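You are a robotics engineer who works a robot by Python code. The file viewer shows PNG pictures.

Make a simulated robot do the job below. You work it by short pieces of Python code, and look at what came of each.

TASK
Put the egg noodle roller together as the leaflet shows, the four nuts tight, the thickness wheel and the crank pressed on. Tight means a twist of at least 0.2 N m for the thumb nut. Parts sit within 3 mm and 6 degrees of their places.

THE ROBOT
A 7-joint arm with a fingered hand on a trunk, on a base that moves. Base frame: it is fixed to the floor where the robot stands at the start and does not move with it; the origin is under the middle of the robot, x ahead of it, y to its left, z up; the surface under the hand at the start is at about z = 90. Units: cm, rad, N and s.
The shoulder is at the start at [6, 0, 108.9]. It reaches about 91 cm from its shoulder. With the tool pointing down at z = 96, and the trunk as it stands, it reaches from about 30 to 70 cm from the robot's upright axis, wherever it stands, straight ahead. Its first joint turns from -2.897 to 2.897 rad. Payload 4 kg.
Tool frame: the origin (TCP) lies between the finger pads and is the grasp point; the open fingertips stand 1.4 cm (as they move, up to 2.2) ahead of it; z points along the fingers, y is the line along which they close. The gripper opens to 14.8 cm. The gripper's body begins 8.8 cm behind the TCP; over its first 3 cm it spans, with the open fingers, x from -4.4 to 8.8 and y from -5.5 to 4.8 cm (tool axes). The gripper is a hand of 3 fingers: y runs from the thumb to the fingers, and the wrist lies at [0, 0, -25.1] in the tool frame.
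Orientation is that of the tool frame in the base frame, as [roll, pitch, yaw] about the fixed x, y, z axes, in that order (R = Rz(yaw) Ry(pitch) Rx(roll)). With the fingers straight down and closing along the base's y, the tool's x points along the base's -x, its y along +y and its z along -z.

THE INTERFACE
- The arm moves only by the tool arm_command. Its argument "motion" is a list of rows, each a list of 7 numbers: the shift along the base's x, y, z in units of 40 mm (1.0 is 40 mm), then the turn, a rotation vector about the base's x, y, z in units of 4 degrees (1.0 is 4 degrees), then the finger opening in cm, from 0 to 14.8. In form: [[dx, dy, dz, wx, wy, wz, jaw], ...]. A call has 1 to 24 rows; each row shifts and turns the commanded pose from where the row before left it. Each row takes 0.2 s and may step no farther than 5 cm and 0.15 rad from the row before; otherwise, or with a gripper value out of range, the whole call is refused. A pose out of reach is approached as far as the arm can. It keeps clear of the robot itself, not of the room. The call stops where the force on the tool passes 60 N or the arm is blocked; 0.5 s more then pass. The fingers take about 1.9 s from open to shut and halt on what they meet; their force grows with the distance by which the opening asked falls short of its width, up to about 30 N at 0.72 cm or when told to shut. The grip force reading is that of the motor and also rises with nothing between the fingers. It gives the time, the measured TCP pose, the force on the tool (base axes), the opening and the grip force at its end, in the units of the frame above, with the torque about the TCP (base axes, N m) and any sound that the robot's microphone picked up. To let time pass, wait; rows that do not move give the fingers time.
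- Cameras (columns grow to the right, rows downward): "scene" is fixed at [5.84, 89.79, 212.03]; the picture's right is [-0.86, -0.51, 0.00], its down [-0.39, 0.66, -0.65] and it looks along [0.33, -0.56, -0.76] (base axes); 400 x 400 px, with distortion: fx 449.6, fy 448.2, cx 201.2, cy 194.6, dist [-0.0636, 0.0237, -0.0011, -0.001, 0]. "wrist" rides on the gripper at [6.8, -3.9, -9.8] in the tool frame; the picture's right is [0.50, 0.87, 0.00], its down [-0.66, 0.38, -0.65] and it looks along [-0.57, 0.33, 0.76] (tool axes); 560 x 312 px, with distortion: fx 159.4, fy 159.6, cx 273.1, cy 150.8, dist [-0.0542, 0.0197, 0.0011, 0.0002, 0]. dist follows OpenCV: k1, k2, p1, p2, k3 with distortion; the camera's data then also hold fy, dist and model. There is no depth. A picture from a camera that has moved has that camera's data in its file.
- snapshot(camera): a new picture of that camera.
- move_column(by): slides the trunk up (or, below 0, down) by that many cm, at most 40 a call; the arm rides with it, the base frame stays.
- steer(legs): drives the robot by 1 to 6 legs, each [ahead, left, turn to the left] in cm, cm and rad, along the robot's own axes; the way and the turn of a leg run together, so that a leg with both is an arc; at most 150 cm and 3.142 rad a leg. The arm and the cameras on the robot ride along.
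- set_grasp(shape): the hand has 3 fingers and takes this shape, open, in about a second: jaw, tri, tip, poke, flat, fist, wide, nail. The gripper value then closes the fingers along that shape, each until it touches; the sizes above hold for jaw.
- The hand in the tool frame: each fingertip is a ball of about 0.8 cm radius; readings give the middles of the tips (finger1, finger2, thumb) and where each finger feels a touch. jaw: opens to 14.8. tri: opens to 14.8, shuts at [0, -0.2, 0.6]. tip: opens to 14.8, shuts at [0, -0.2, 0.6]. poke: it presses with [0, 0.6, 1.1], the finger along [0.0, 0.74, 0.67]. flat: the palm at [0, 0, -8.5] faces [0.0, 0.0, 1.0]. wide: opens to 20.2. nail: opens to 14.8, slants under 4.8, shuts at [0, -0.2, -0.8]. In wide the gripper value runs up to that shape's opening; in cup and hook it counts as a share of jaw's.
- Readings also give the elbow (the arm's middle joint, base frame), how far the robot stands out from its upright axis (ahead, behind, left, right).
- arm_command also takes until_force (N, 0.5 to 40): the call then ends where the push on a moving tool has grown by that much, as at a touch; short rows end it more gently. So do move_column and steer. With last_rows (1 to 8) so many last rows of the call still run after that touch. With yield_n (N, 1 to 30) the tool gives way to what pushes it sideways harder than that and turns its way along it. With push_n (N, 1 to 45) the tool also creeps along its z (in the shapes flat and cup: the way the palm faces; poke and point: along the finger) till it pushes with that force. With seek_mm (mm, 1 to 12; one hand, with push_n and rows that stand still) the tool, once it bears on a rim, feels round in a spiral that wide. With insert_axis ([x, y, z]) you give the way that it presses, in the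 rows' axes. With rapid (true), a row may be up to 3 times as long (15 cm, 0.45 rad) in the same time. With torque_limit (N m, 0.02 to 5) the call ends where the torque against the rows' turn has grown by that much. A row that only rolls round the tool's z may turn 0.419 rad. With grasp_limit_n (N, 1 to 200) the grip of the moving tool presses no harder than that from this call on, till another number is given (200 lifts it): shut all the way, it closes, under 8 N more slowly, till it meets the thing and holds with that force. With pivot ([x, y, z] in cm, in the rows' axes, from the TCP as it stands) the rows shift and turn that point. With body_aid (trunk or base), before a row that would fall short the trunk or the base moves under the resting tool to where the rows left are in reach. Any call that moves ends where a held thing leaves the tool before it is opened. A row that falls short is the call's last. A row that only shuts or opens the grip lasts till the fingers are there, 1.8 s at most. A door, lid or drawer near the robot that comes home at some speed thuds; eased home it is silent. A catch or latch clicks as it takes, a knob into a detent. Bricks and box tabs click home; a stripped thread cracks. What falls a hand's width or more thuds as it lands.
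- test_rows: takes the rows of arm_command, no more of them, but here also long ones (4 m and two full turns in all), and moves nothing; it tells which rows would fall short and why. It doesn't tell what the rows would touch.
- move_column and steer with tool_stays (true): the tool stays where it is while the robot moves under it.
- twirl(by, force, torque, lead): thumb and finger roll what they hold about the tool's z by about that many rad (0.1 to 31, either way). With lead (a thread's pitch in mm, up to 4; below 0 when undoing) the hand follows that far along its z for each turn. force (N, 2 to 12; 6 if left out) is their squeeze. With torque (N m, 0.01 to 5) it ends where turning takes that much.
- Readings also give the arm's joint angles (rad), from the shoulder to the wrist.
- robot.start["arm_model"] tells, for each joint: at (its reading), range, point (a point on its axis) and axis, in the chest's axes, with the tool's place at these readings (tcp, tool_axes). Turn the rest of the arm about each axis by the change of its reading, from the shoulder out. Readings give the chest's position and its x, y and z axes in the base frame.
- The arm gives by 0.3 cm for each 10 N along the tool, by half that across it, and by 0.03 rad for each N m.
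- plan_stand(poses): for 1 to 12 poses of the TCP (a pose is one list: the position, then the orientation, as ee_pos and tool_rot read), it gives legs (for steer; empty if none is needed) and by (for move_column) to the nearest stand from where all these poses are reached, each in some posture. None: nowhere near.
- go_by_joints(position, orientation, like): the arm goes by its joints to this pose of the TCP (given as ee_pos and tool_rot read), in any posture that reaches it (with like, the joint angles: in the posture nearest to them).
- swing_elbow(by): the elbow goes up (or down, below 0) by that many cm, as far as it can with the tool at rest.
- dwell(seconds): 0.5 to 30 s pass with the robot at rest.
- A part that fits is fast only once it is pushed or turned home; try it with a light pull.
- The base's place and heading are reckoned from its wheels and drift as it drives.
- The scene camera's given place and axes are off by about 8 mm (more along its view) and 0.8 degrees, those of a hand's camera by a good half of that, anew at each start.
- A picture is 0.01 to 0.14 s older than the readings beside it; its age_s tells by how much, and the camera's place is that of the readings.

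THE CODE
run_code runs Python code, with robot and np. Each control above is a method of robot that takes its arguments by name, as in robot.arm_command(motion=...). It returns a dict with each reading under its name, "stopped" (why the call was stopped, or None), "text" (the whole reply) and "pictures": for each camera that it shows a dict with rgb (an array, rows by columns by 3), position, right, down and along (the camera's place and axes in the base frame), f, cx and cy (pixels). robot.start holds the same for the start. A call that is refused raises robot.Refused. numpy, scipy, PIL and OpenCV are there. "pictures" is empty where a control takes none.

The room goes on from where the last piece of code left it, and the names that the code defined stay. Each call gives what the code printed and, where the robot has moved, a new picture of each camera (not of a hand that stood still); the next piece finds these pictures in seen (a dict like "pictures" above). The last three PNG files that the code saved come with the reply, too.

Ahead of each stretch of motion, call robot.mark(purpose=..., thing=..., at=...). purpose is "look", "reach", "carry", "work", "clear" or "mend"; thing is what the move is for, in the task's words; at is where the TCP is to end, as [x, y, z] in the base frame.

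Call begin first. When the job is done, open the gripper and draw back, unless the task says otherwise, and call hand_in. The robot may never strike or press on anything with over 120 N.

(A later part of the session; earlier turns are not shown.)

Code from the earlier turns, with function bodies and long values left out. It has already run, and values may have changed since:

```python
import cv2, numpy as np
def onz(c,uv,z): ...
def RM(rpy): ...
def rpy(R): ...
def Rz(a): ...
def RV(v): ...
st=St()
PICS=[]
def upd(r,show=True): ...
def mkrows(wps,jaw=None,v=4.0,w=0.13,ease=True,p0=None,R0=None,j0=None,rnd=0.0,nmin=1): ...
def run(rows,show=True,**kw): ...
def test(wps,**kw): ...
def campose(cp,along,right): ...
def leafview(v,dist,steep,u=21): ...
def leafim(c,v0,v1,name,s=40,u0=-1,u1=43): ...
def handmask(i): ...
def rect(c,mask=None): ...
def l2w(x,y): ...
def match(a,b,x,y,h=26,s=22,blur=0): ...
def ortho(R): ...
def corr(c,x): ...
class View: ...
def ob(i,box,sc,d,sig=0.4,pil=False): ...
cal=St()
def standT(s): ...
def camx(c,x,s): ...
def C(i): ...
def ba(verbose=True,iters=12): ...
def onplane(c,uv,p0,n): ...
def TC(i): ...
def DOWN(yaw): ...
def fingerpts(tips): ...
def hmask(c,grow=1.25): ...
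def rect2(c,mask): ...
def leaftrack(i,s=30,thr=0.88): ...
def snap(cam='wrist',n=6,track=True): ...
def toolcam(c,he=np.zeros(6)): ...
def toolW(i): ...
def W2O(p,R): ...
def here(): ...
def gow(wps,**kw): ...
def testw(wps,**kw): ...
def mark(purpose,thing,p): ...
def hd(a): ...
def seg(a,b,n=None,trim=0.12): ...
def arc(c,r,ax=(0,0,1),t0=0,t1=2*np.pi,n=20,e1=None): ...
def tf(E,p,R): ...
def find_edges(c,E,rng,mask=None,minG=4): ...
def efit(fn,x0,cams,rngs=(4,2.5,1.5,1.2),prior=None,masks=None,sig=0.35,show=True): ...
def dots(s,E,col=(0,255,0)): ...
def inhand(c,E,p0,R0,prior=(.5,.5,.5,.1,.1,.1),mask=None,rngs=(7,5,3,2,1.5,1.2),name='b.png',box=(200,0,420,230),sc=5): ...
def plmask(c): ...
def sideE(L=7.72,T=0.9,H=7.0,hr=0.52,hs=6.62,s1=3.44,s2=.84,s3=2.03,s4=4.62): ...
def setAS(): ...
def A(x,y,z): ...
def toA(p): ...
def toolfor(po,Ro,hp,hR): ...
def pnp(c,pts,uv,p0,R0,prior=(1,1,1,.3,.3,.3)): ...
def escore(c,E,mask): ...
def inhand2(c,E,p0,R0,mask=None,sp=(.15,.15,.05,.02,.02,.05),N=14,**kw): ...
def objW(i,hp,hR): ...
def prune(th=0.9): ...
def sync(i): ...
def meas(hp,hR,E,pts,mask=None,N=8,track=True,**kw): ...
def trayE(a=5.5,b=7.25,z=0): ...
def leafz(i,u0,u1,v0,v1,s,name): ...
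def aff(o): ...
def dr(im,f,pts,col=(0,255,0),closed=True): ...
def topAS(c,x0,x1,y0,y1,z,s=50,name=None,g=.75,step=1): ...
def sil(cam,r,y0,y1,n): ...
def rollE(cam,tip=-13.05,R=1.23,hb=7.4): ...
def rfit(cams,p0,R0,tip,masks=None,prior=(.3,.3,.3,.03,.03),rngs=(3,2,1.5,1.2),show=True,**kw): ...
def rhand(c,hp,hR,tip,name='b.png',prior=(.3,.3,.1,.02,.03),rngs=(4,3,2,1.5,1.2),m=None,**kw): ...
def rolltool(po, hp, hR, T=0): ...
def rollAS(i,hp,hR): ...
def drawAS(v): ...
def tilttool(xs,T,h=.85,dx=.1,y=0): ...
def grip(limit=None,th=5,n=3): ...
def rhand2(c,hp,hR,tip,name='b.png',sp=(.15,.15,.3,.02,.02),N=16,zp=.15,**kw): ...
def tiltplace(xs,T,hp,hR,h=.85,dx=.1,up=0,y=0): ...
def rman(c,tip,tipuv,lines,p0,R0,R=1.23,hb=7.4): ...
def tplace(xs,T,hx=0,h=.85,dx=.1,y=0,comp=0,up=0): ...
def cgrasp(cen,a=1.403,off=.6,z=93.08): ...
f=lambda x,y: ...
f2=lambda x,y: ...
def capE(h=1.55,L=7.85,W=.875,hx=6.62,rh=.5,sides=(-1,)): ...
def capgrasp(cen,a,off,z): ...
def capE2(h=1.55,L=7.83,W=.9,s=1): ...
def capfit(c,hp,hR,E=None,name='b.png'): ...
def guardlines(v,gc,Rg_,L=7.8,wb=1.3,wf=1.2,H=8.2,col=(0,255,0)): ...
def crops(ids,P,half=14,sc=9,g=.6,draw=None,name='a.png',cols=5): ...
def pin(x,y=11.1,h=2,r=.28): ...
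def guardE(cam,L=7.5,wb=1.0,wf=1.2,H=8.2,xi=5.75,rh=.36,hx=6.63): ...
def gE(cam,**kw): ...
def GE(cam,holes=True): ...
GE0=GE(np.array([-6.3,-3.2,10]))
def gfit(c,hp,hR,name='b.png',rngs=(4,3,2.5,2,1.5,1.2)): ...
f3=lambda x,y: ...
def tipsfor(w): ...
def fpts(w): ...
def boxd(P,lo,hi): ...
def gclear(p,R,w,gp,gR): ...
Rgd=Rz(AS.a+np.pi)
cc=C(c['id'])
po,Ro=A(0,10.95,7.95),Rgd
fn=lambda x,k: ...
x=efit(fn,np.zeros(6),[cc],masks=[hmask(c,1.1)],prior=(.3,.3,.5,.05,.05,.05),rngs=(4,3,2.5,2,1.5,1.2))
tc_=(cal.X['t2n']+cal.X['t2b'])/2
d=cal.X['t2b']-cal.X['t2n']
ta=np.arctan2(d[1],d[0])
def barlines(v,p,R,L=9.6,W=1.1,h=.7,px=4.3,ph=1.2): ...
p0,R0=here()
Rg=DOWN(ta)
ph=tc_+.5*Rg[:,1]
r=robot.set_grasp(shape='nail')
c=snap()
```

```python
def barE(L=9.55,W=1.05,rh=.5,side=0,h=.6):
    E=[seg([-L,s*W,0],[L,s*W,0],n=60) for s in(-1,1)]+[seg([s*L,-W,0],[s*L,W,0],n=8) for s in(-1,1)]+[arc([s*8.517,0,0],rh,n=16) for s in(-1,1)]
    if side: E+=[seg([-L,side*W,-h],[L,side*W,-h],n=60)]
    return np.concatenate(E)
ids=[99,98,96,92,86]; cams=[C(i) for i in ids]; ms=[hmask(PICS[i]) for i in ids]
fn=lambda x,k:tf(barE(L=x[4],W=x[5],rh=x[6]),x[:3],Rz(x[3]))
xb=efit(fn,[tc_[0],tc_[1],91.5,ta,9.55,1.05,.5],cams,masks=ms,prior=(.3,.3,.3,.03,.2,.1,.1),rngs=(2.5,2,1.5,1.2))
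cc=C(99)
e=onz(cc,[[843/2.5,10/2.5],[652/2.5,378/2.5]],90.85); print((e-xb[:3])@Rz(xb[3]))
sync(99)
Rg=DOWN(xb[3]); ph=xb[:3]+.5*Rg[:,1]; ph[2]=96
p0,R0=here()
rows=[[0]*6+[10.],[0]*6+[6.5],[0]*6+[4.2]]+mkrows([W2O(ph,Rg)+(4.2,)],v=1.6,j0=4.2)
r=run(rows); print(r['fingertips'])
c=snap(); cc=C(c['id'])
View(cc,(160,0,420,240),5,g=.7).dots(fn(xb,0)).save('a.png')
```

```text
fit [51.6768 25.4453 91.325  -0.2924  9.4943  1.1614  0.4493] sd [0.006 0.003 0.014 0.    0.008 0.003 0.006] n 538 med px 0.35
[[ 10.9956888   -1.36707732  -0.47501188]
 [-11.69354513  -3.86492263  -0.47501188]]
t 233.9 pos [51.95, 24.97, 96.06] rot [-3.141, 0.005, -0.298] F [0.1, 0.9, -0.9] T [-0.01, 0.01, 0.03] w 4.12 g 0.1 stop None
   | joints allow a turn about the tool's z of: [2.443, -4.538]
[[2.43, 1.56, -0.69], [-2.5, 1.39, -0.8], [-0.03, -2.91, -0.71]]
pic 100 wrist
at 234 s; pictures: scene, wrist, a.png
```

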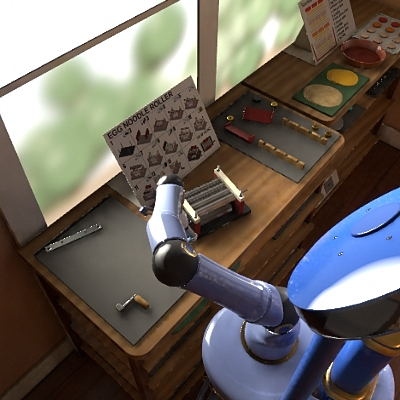

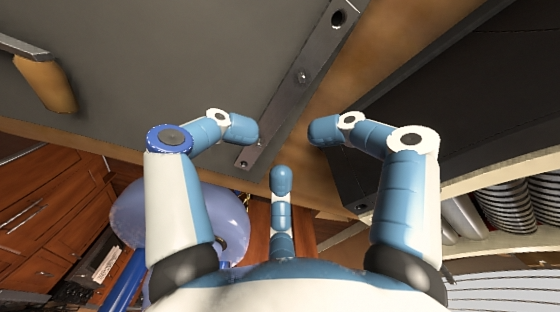

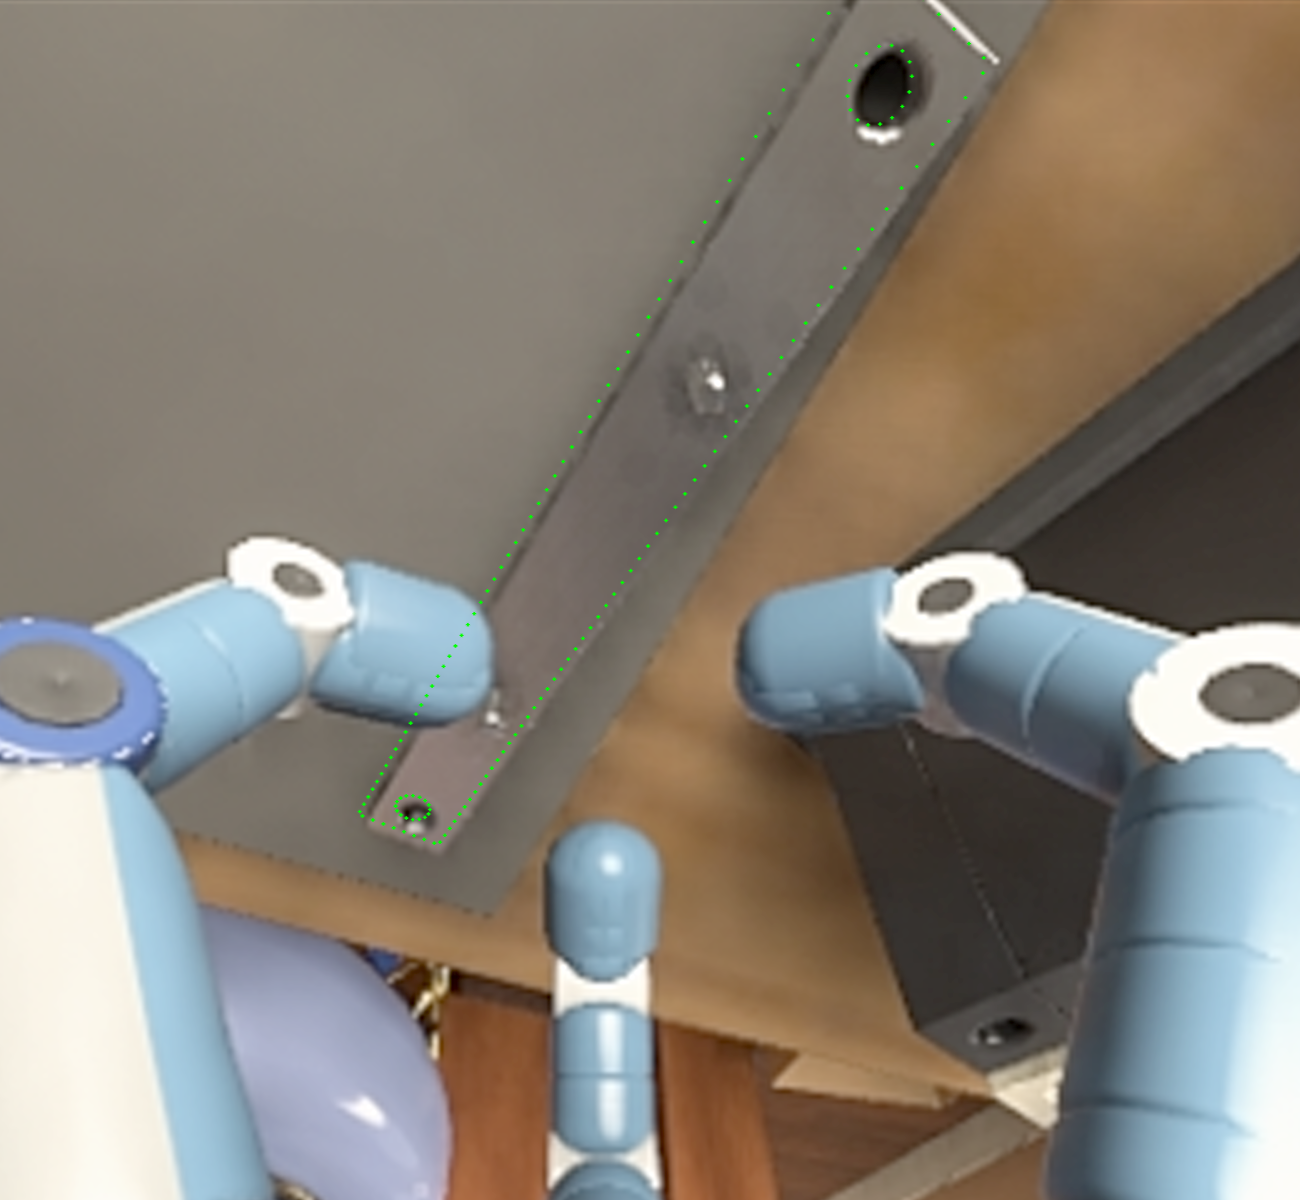

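```python
f4=lambda x,y:[160+x/5,y/5]
pts=[(8.517,0,0),(-8.517,0,0),(9.55,-1.05,0),(-9.55,-1.05,0),(-9.55,1.05,0)]
pb,Rb=pnp(cc,pts,[f4(887,93),f4(416,816),f4(999,63),f4(443,852),f4(370,821)],np.r_[xb[:2],91.5],Rz(xb[3]),prior=(1,1,.3,.005,.005,.1))
print(pb,rpy(Rb))
fn=lambda x,k:tf(barE(L=x[4],W=x[5],rh=.5),x[:3],Rz(x[3]))
xb=efit(fn,np.r_[pb,rpy(Rb)[2],9.55,1.05],[cc],masks=[hmask(c)],prior=(.1,.1,.1,.01,.1,.05),rngs=(1.5,1.2))
View(cc,(160,0,420,240),5,g=.7).dots(fn(xb,0)).save('a.png')
sync(100)
Rg=DOWN(xb[3]); pg=xb[:3]+.74*Rg[:,1]; pg[2]=xb[2]-.6+.5
mark('reach','tie bar',pg)
r=gow([(pg+[0,0,2],Rg,4.7),(pg,Rg,4.7)],v=1.8,until_force=4); print(r['fingertips'])
r=run([[0]*6+[4.7]]*3,push_n=3); print(r['fingertips'])
c=snap()
View(C(c['id']),(160,0,420,240),5,g=.7).dots(fn(xb,0)).save('b.png')
```

```text
pnp res [ 0.4  0.3  0.7 -0.3 -0.3 -0.3 -0.5 -0.2 -0.3  0.6]
[51.60012017 25.26355735 91.4603694 ] [-0.00066008 -0.00092055 -0.2874108 ]
fit [51.6399 25.284  91.5865 -0.2886  9.5226  1.0869] sd [0.009 0.007 0.022 0.001 0.013 0.004] n 130 med px 0.14
t 236.1 pos [52.07, 24.74, 91.38] rot [-3.141, 0.005, -0.288] F [-1.0, -0.5, 0.9] T [0.03, 0.01, 0.0] w 4.74 g 0.1 stop None
   | joints allow a turn about the tool's z of: [2.443, -5.411]
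[[2.71, 1.58, -0.83], [-2.6, 1.51, -0.79], [-0.06, -3.13, -0.81]]
t 237.0 pos [52.17, 24.64, 91.01] rot [-3.141, 0.005, -0.286] F [-0.2, -0.5, -0.8] T [0.0, 0.0, 0.0] w 4.74 g 0.1 stop None
   | mean force: [0.0, 0.04, 0.02]
   | joints allow a turn about the tool's z of: [2.443, -5.411]
[[2.71, 1.58, -0.83], [-2.6, 1.51, -0.79], [-0.06, -3.13, -0.81]]
pic 101 wrist
at 237 s; pictures: scene, wrist, a.png, b.png
```

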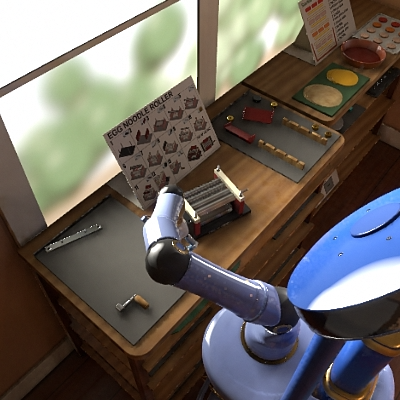

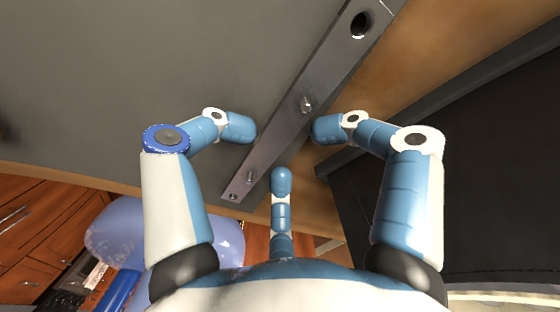

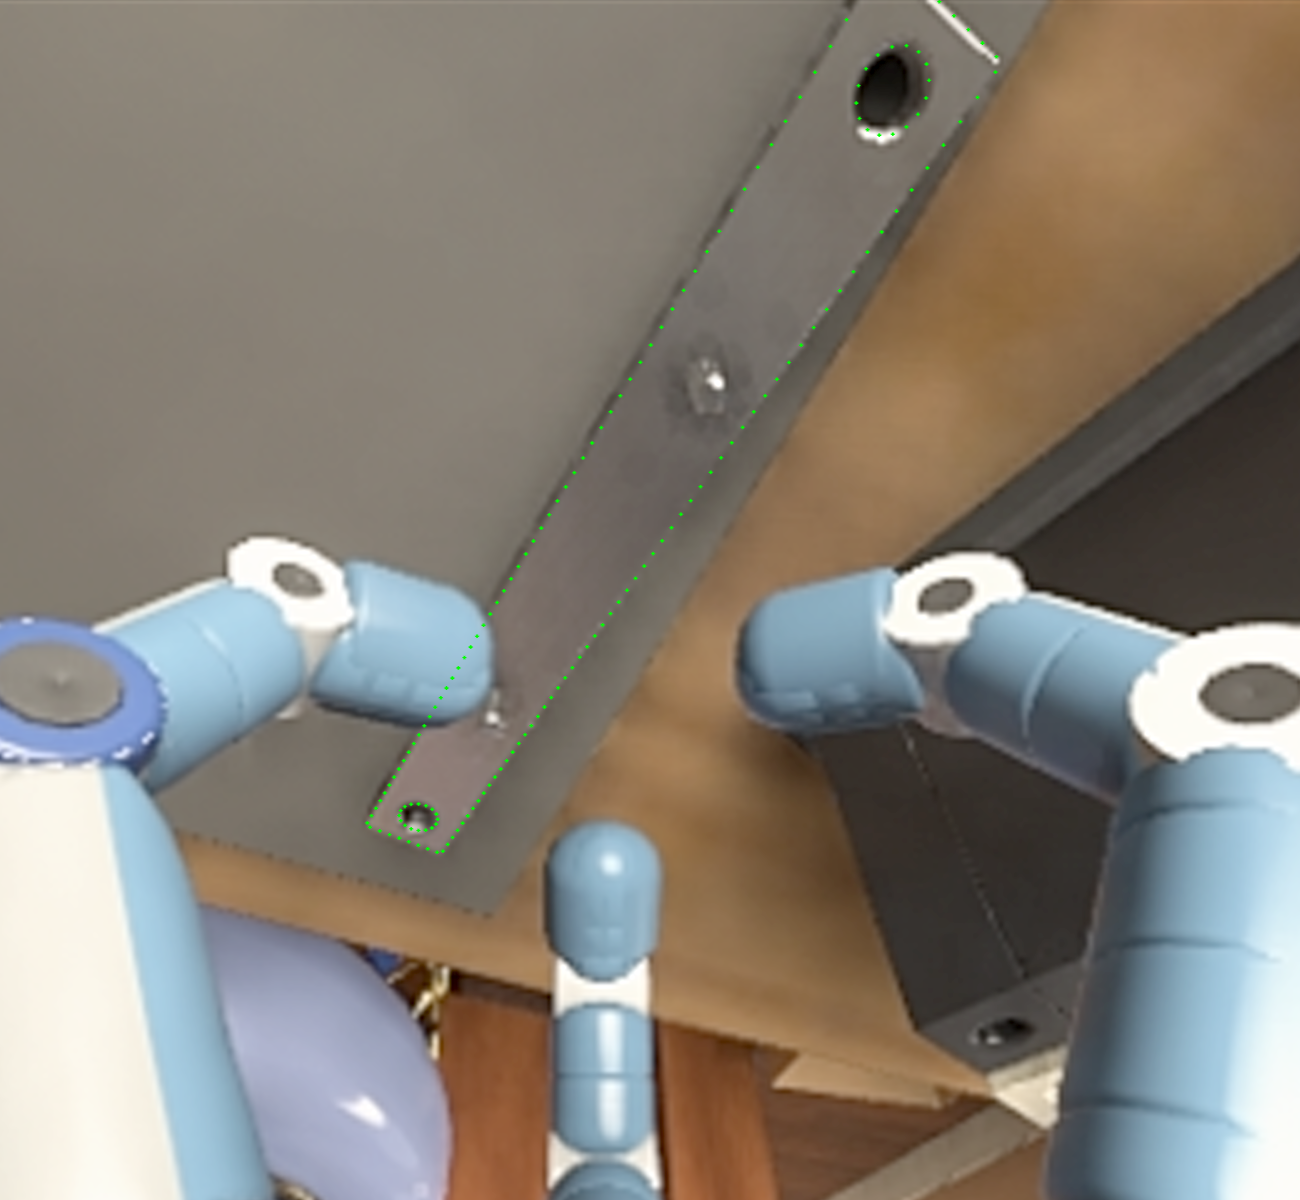

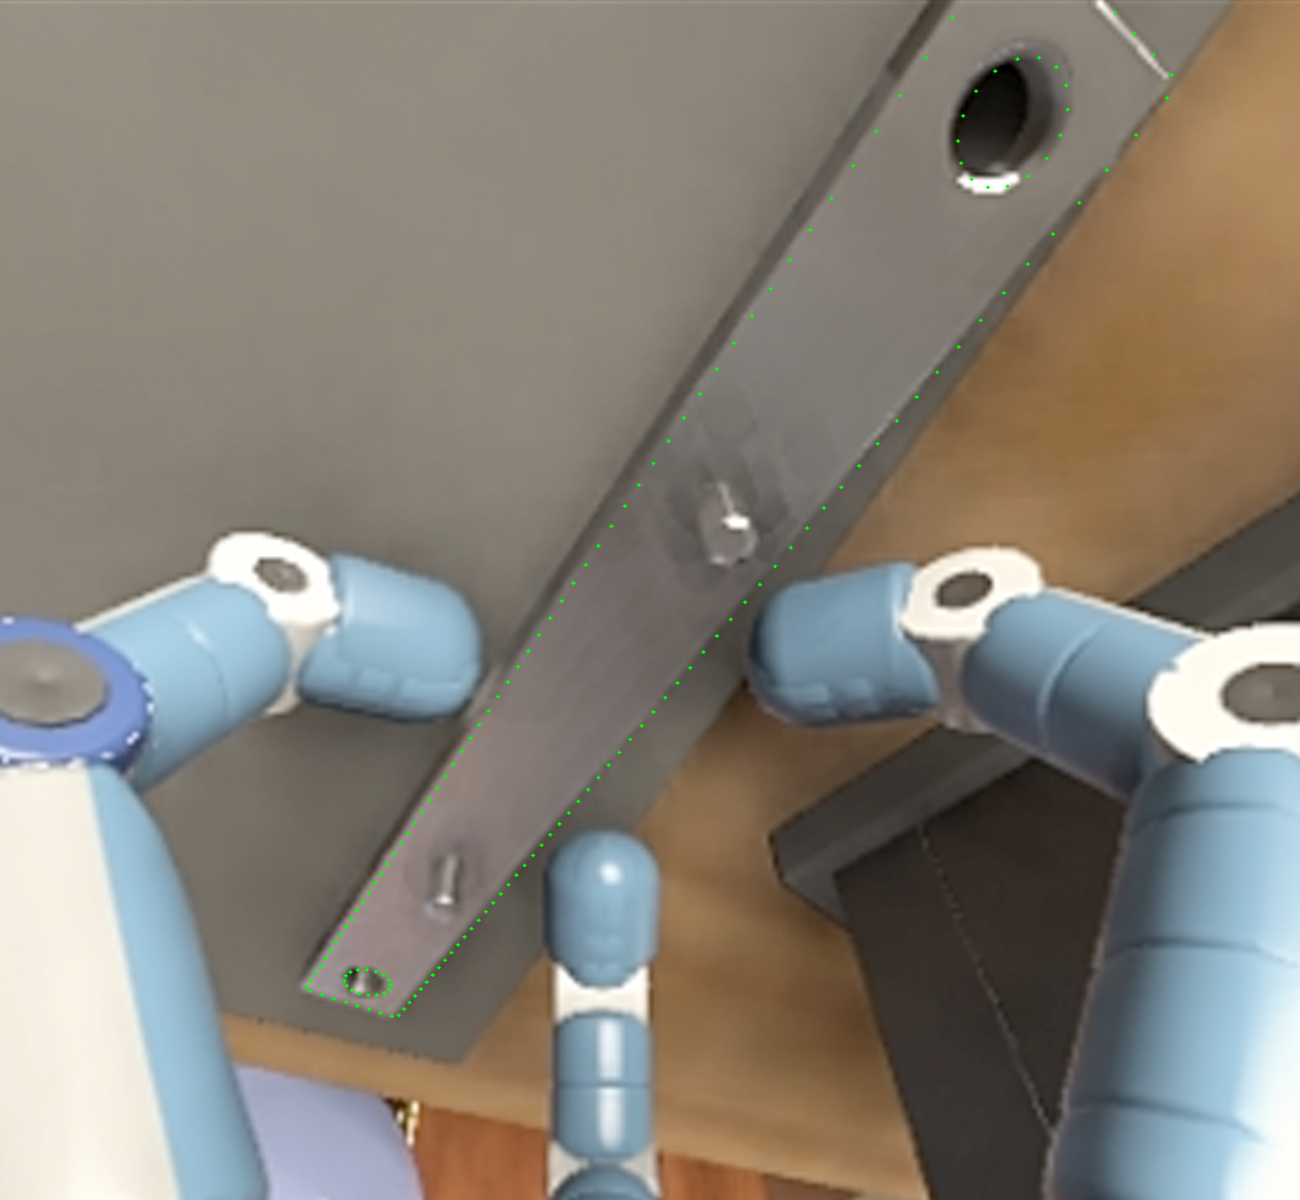

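```python
r=run([[0]*6+[4.3]]*4,push_n=3); print(r['fingertips'])
r=run([[0]*6+[0]]*3,push_n=3,grasp_limit_n=5); print(r['fingertips'])
c=snap()
pt,Rt=toolW(c['id']); hp=Rt.T@(xb[:3]-pt); hR=Rt.T@Rz(xb[3])
BE=barE(L=9.52,W=1.08,side=1)
def bfit(c,hp,hR,name='b.png',rngs=(4,3,2.5,2,1.5,1.2),prior=(.3,.3,.3,.08,.05,.05)):
    tc=TC(c); fn=lambda x,k:tf(BE,hp+x[:3],RV(x[3:6])@hR)
    x=efit(fn,np.zeros(6),[tc],masks=[hmask(c,1.1)],prior=prior,rngs=rngs)
    hp2,hR2=hp+x[:3],RV(x[3:6])@hR; print('inhand',hp2.round(3),rpy(hR2).round(3))
    if name: View(tc,(190,0,420,230),5.5,g=.7).dots(fn(x,0)).save(name)
    po,Ro=objW(c['id'],hp2,hR2)
    print([toA(po+Ro@np.array(q)).round(2) for q in[(8.517,0,-.6),(-8.517,0,-.6)]])
    return hp2,hR2
hp,hR=bfit(c,hp,hR)
```

```text
t 238.5 pos [52.03, 24.78, 90.85] rot [3.141, 0.005, -0.286] F [-1.0, -0.1, 2.6] T [-0.05, -0.02, 0.0] w 4.2 g 0.0 stop None
   | mean force: [0.16, -0.12, 1.14]
   | touch: [[2.21, 1.04, -0.02], [-2.16, 1.21, 0.04], -]
   | joints allow a turn about the tool's z of: [2.443, -5.411]
[[2.51, 1.53, -0.82], [-2.48, 1.45, -0.74], [-0.03, -2.95, -0.78]]
t 240.0 pos [51.97, 24.77, 90.74] rot [-3.141, 0.005, -0.288] F [-0.1, 0.4, 1.9] T [0.07, 0.0, 0.01] w 2.85 g 4.9 stop None
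   | mean force: [0.32, -0.31, 2.4]
   | touch: [[1.36, 0.26, -0.51], [-1.86, 0.4, -0.98], [0.04, -2.08, -0.62]]
   | joints allow a turn about the tool's z of: [2.443, -5.411]
[[1.48, 0.97, -0.89], [-1.71, 1.03, -0.92], [-0.02, -2.59, -0.98]]
pic 102 wrist
fit [-0.0062  0.0978  0.2406 -0.2661 -0.0239 -0.0133] sd [0.008 0.006 0.013 0.008 0.002 0.001] n 176 med px 0.17
inhand [-0.033 -0.609 -0.52 ] [ 2.874 -0.019 -0.006]
[array([ 0.09, 19.41, -1.11]), array([-16.54,  15.74,  -0.7 ])]
at 240 s; pictures: scene, wrist, b.png
```

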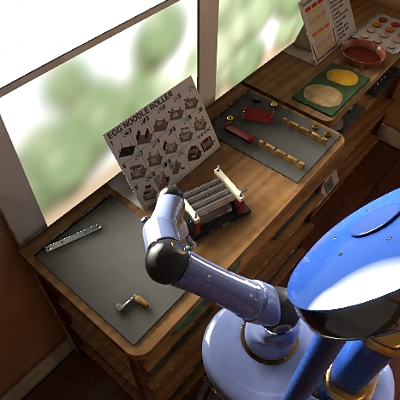

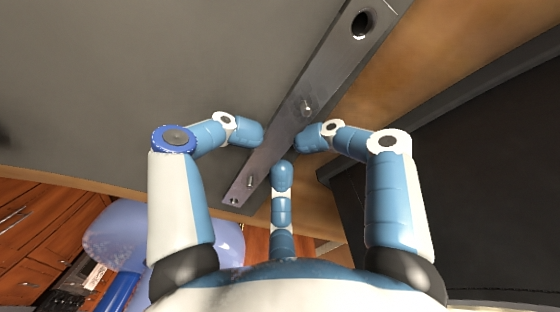

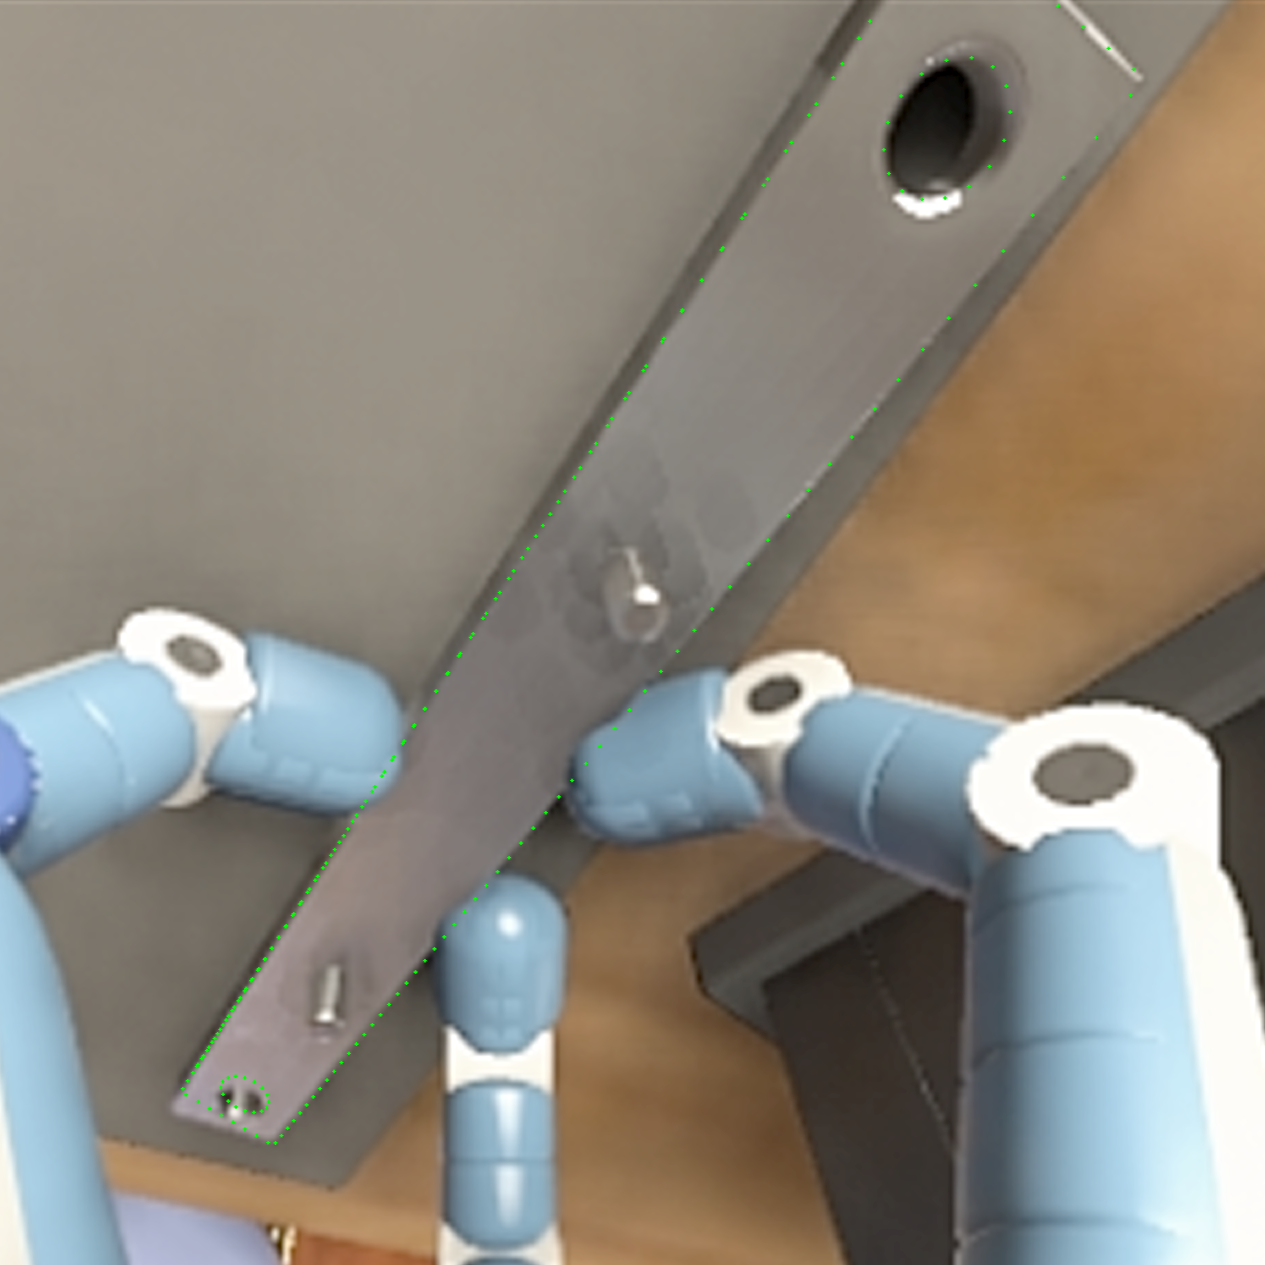

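```python
mark('carry','tie bar',A(-6.6,0,9))
r=run([[0,0,.1,0,0,0,0],[0,0,.2,0,0,0,0],[0,0,.2,0,0,0,0]]); print(r['fingertips'])
c=snap()
View(TC(c),(190,0,420,230),5.5,g=.7).save('b.png')
```

```text
t 241.0 pos [52.12, 24.59, 92.56] rot [-3.141, 0.003, -0.286] F [0.2, -0.7, 0.0] T [0.0, 0.0, -0.01] w 2.6 g 5.4 stop None
   | touch: [[1.31, 0.31, -0.59], [-1.4, 0.35, -0.3], [-0.06, -1.76, -0.8]]
   | joints allow a turn about the tool's z of: [2.443, -5.411]
[[1.48, 0.97, -0.89], [-1.57, 0.95, -1.0], [0.0, -2.49, -0.83]]
pic 103 wrist
at 241 s; pictures: scene, wrist, b.png
```

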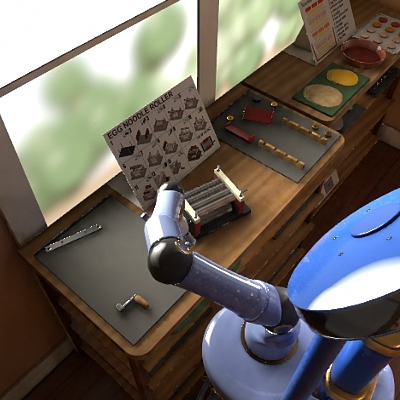

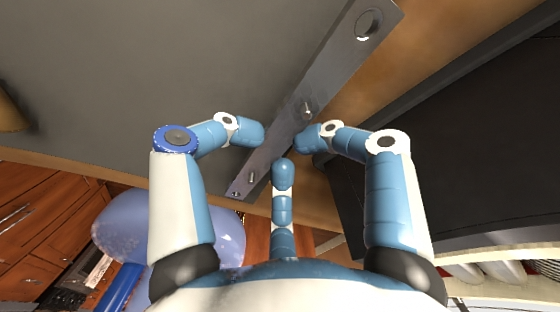

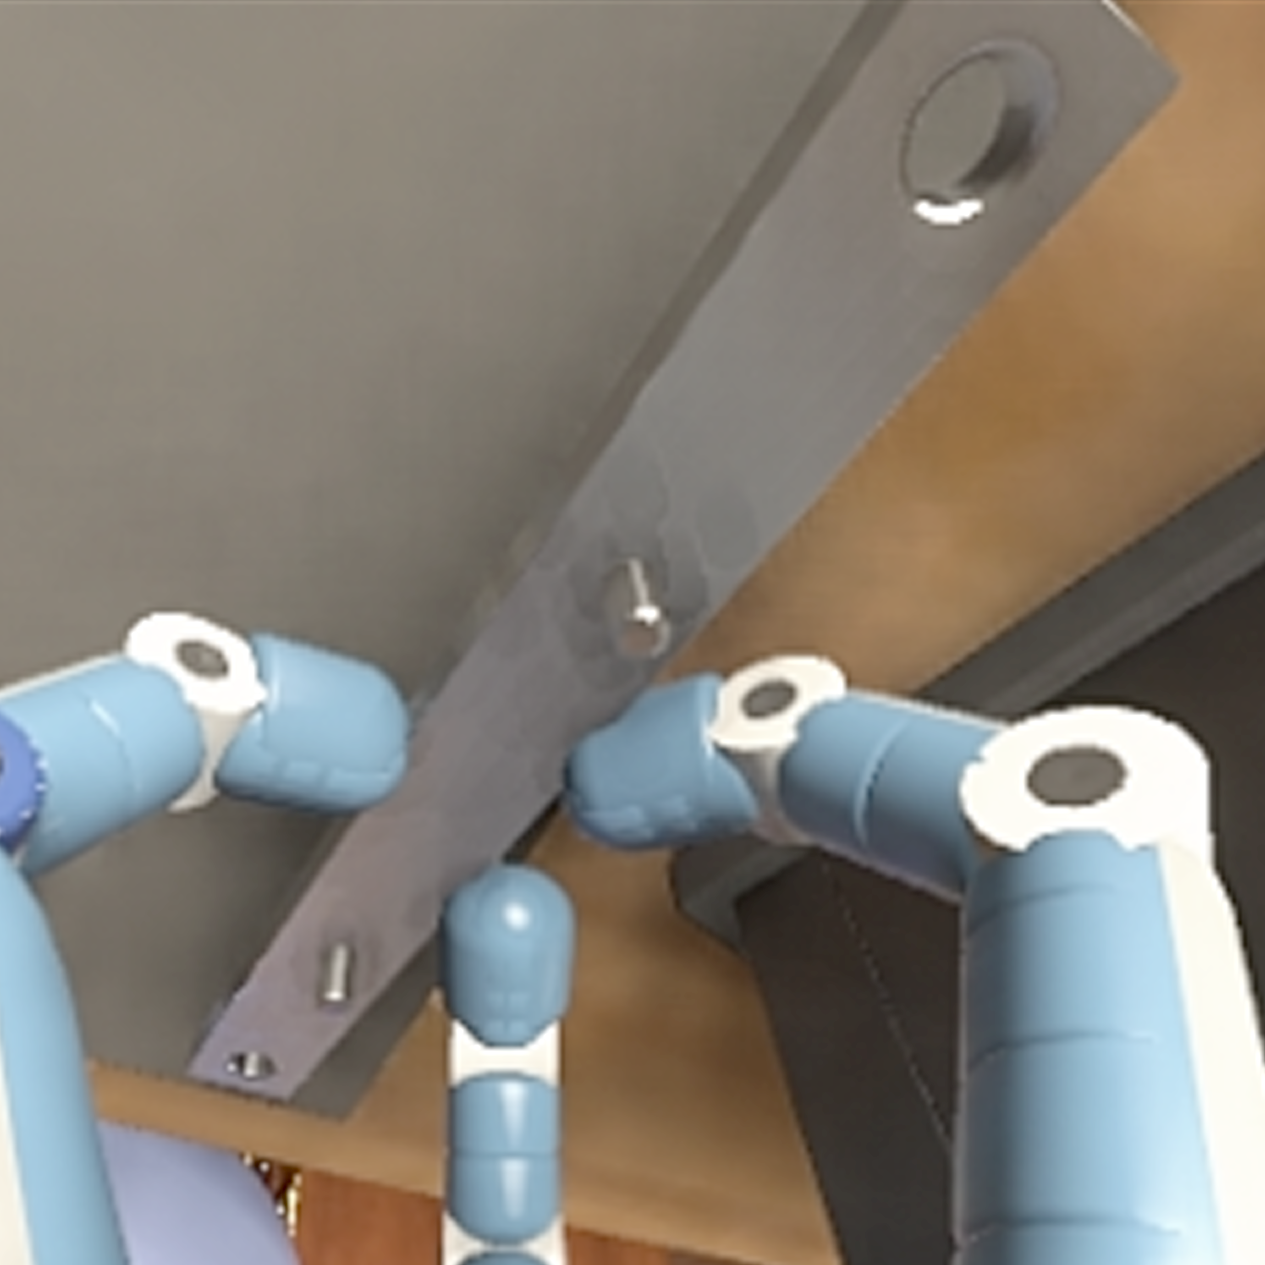

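```python
f5=lambda x,y:[190+x/5.5,y/5.5]
pts=[(8.517,0,0),(-8.517,0,0),(9.52,-1.08,0),(-9.52,-1.08,0),(-9.52,1.08,0)]
hp,hR=pnp(TC(c),pts,[f5(978,130),f5(248,1064),f5(1180,80),f5(291,1097),f5(187,1073)],np.array([0,-.7,-.75]),RM([np.pi,0,0]),prior=(1,1,1,.05,.1,.1))
print(hp,rpy(hR))
BE=barE(L=9.52,W=1.08,rh=.55)
hp,hR=bfit(c,hp,hR,rngs=(1.5,1.2),prior=(.1,.1,.1,.03,.02,.02))
barlines(View(TC(c),(190,0,420,230),5.5,g=.7),hp,hR,9.52,1.08,.6,3.9,.95).save('a.png')
```

```text
pnp res [ 0.1  0.4  1.   0.  -0.1 -0.4 -1.   0.3 -0.1 -0.3]
[-0.01862838 -0.59847735 -0.52393649] [-3.10928784  0.06205534 -0.01002297]
fit [-0.0637 -0.0658 -0.1435 -0.0216  0.016  -0.0046] sd [0.012 0.01  0.023 0.01  0.003 0.002] n 127 med px 0.16
inhand [-0.082 -0.664 -0.667] [-3.131  0.078 -0.016]
[array([ 0.16, 19.63,  1.57]), array([-16.4 ,  15.83,   0.3 ])]
at 241 s; pictures: b.png, a.png
```

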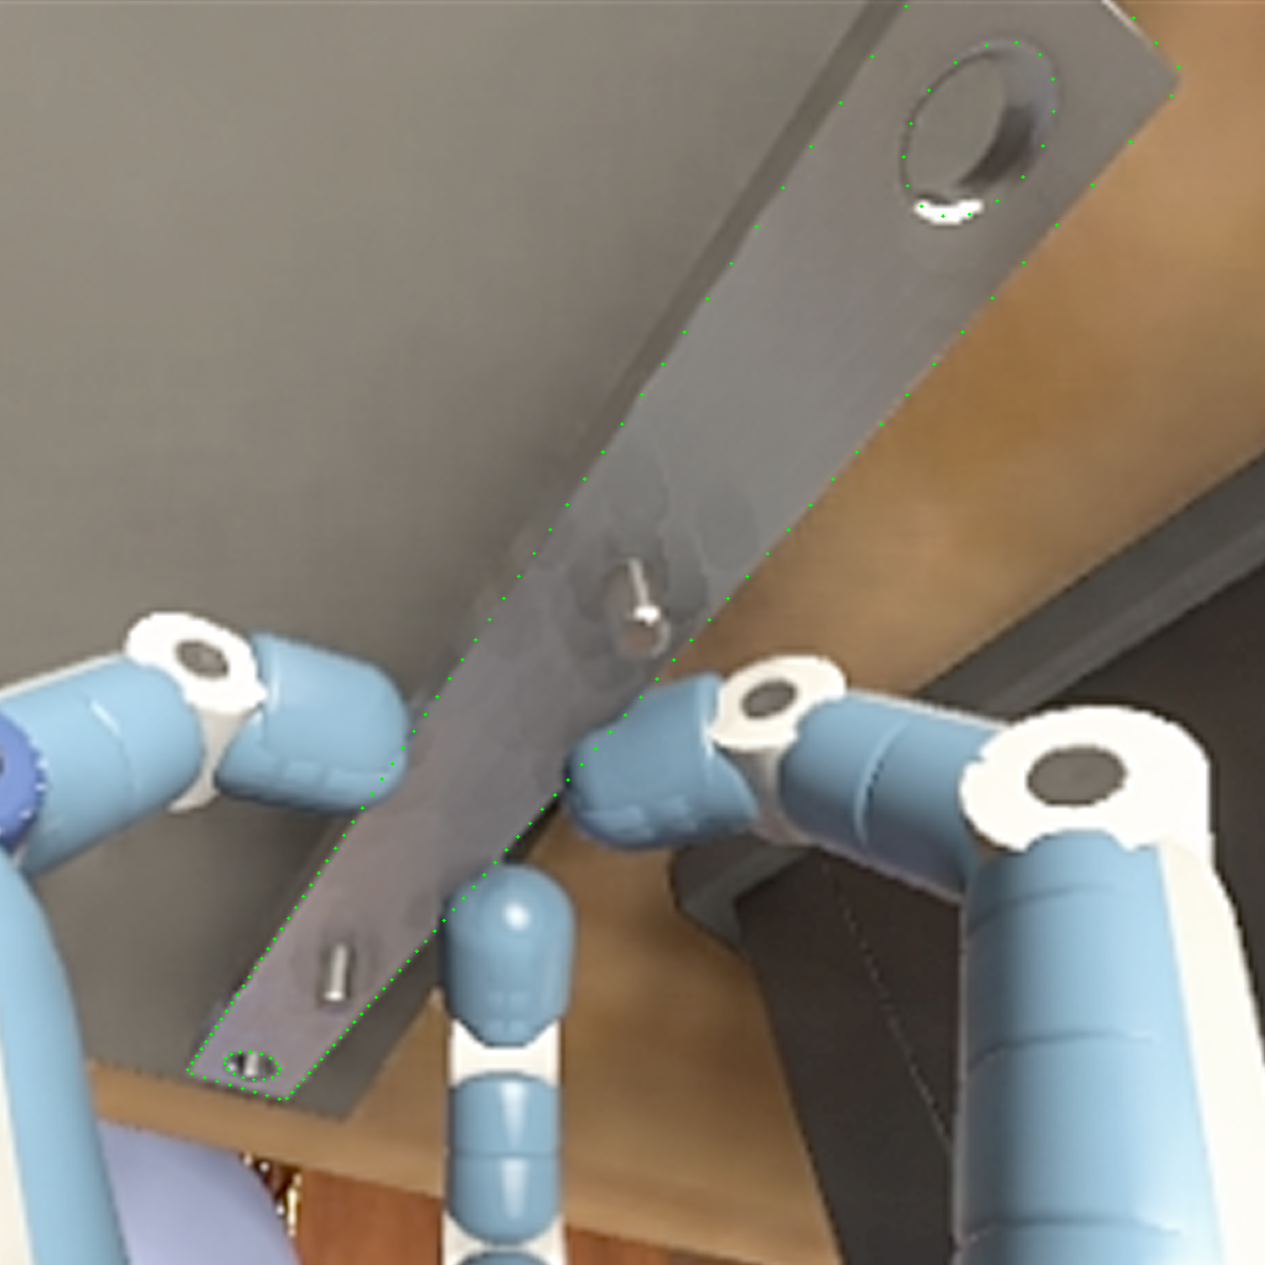

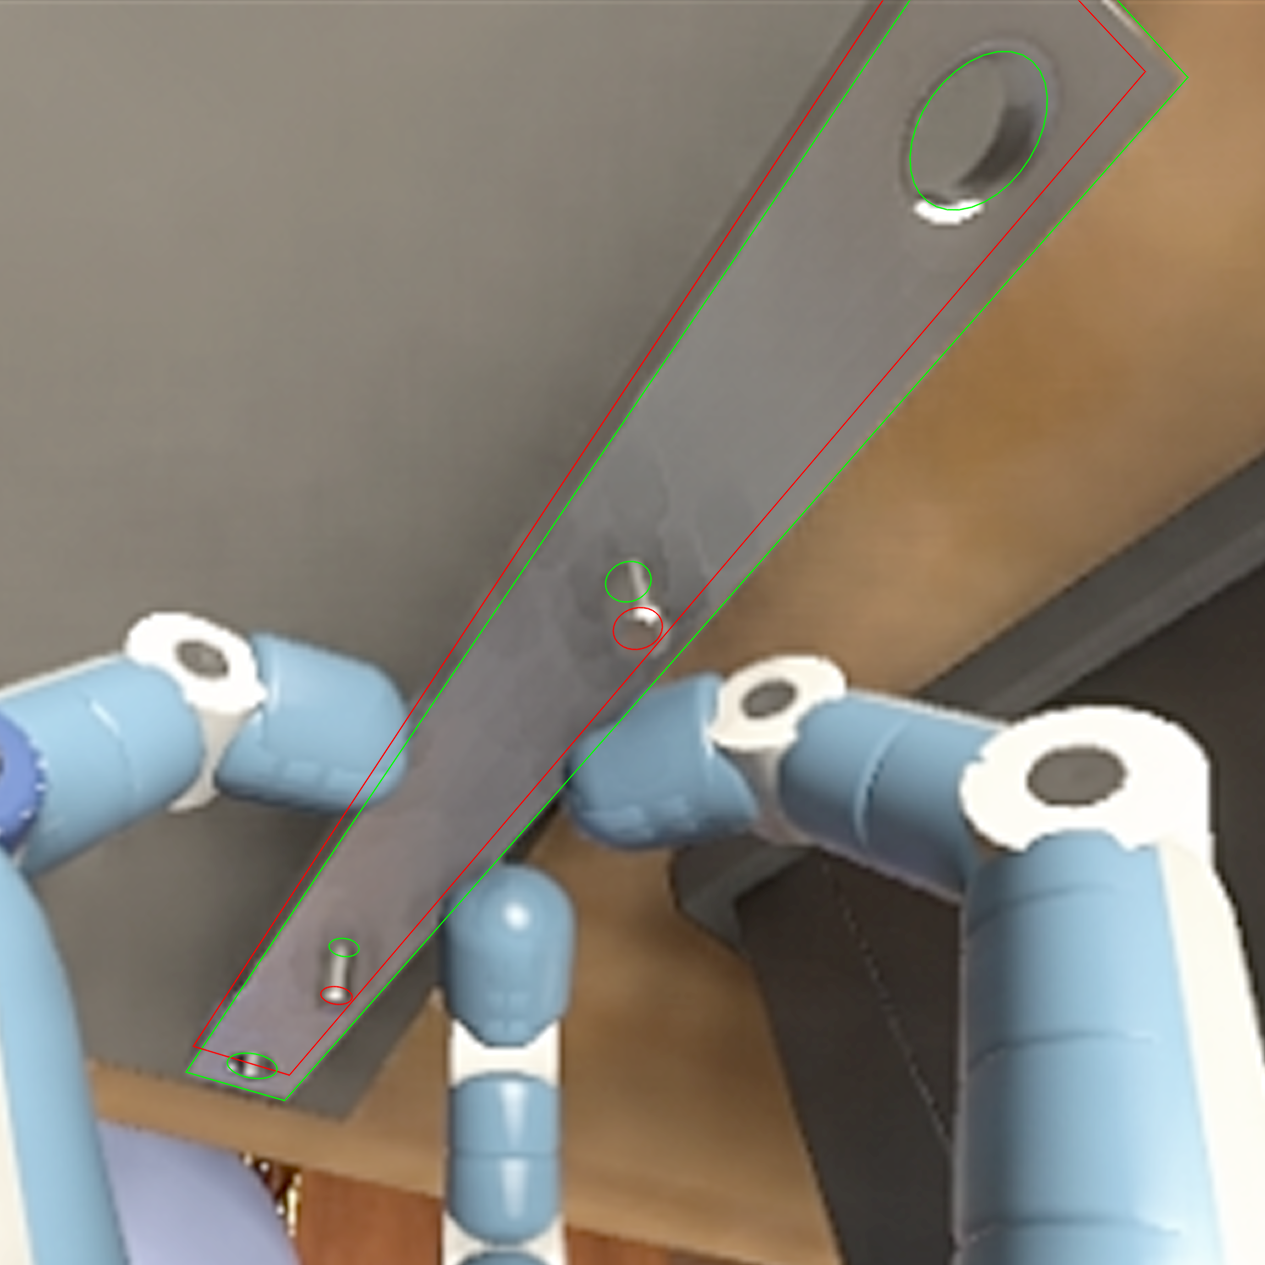

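```python
sync(103)
p0,R0=here()
r=gow([(p0+[-.6,-.2,4.5],DOWN(-.25))],v=1.3,ease=False)
c=snap(); print(c['tips']); hp,hR=bfit(c,hp,hR,rngs=(2.5,2,1.5,1.2),prior=(.1,.1,.1,.03,.03,.02))
```

```text
t 242.2 pos [51.33, 24.48, 97.19] rot [3.139, -0.001, -0.254] F [-0.1, -0.2, -1.4] T [-0.01, 0.02, 0.01] w 2.54 g 5.0 stop None
   | touch: [[1.27, 0.28, -0.66], [-1.38, 0.41, -0.2], [0.0, -1.84, -0.78]]
   | joints allow a turn about the tool's z of: [2.443, -4.363]
pic 104 wrist
[[1.45, 0.91, -0.89], [-1.6, 1.02, -0.83], [0.0, -2.49, -0.83]]
fit [-0.0421 -0.0147  0.0287  0.0089  0.0319 -0.009 ] sd [0.009 0.009 0.022 0.01  0.003 0.002] n 125 med px 0.14
inhand [-0.125 -0.679 -0.639] [-3.123  0.11  -0.024]
[array([-0.54, 19.5 ,  6.42]), array([-16.88,  15.04,   4.56])]
at 242 s; pictures: scene, wrist, b.png
```

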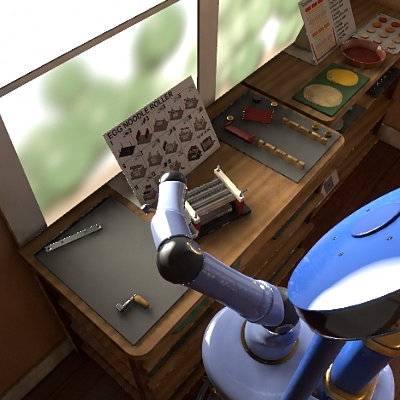

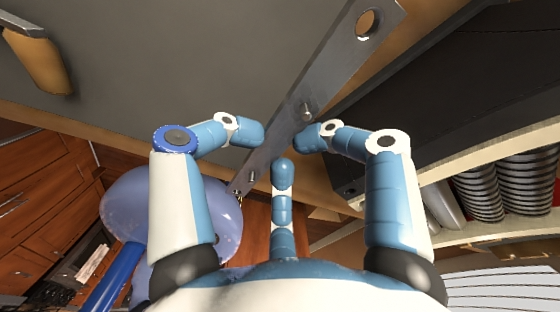

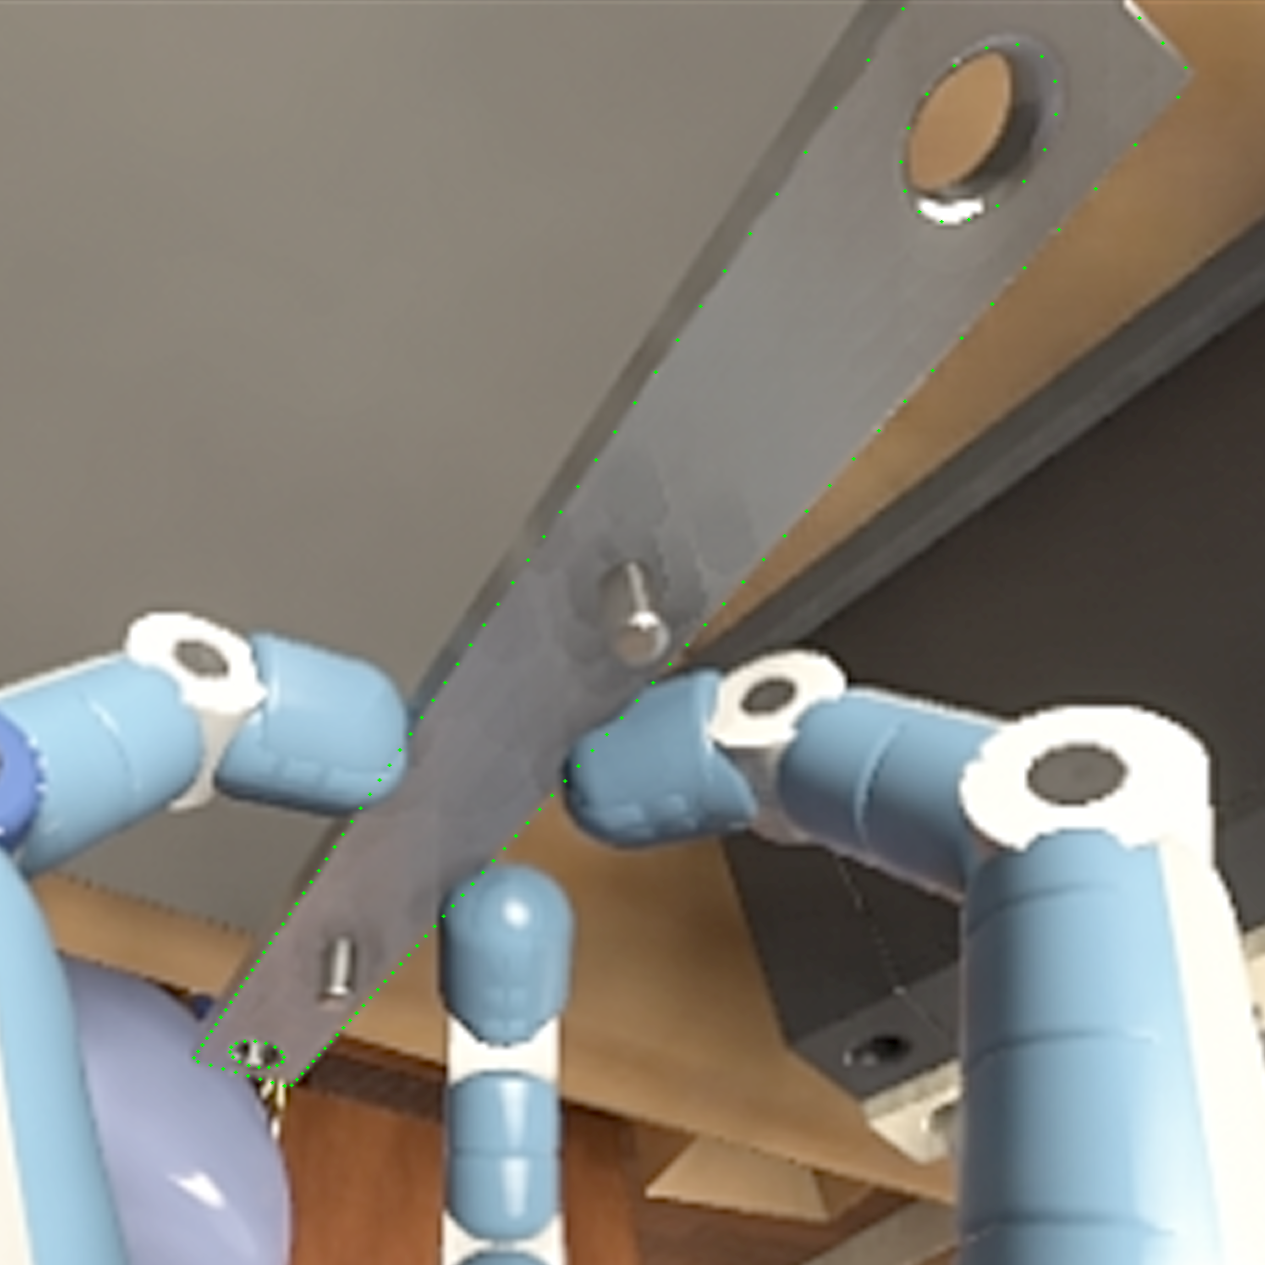

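```python
r=robot.dwell(seconds=1.5); upd(r); 
c=snap(); print(c['tips']); hp,hR=bfit(c,hp,hR,rngs=(2.5,2,1.5,1.2),prior=(.1,.1,.1,.03,.03,.02))
```

```text
t 243.7 pos [51.36, 24.48, 97.21] rot [3.139, 0.0, -0.254] F [0.0, -0.2, -0.8] T [0.0, -0.01, 0.01] w 2.6 g 5.0 stop None
   | mean force: [-0.22, -0.12, -0.81]
   | touch: [[1.29, 0.32, -0.56], [-1.54, 0.39, -0.23], [0.09, -1.85, -0.69]]
pic 105 wrist
[[1.45, 0.91, -0.89], [-1.81, 1.01, -0.88], [0.0, -2.49, -0.83]]
fit [-0.0014  0.0011 -0.0586  0.0436  0.0105 -0.0036] sd [0.008 0.008 0.019 0.008 0.002 0.002] n 126 med px 0.15
inhand [-0.126 -0.678 -0.697] [-3.079  0.121 -0.023]
[array([-0.52, 19.52,  6.57]), array([-16.84,  15.1 ,   4.54])]
at 244 s; pictures: scene, wrist, b.png
```

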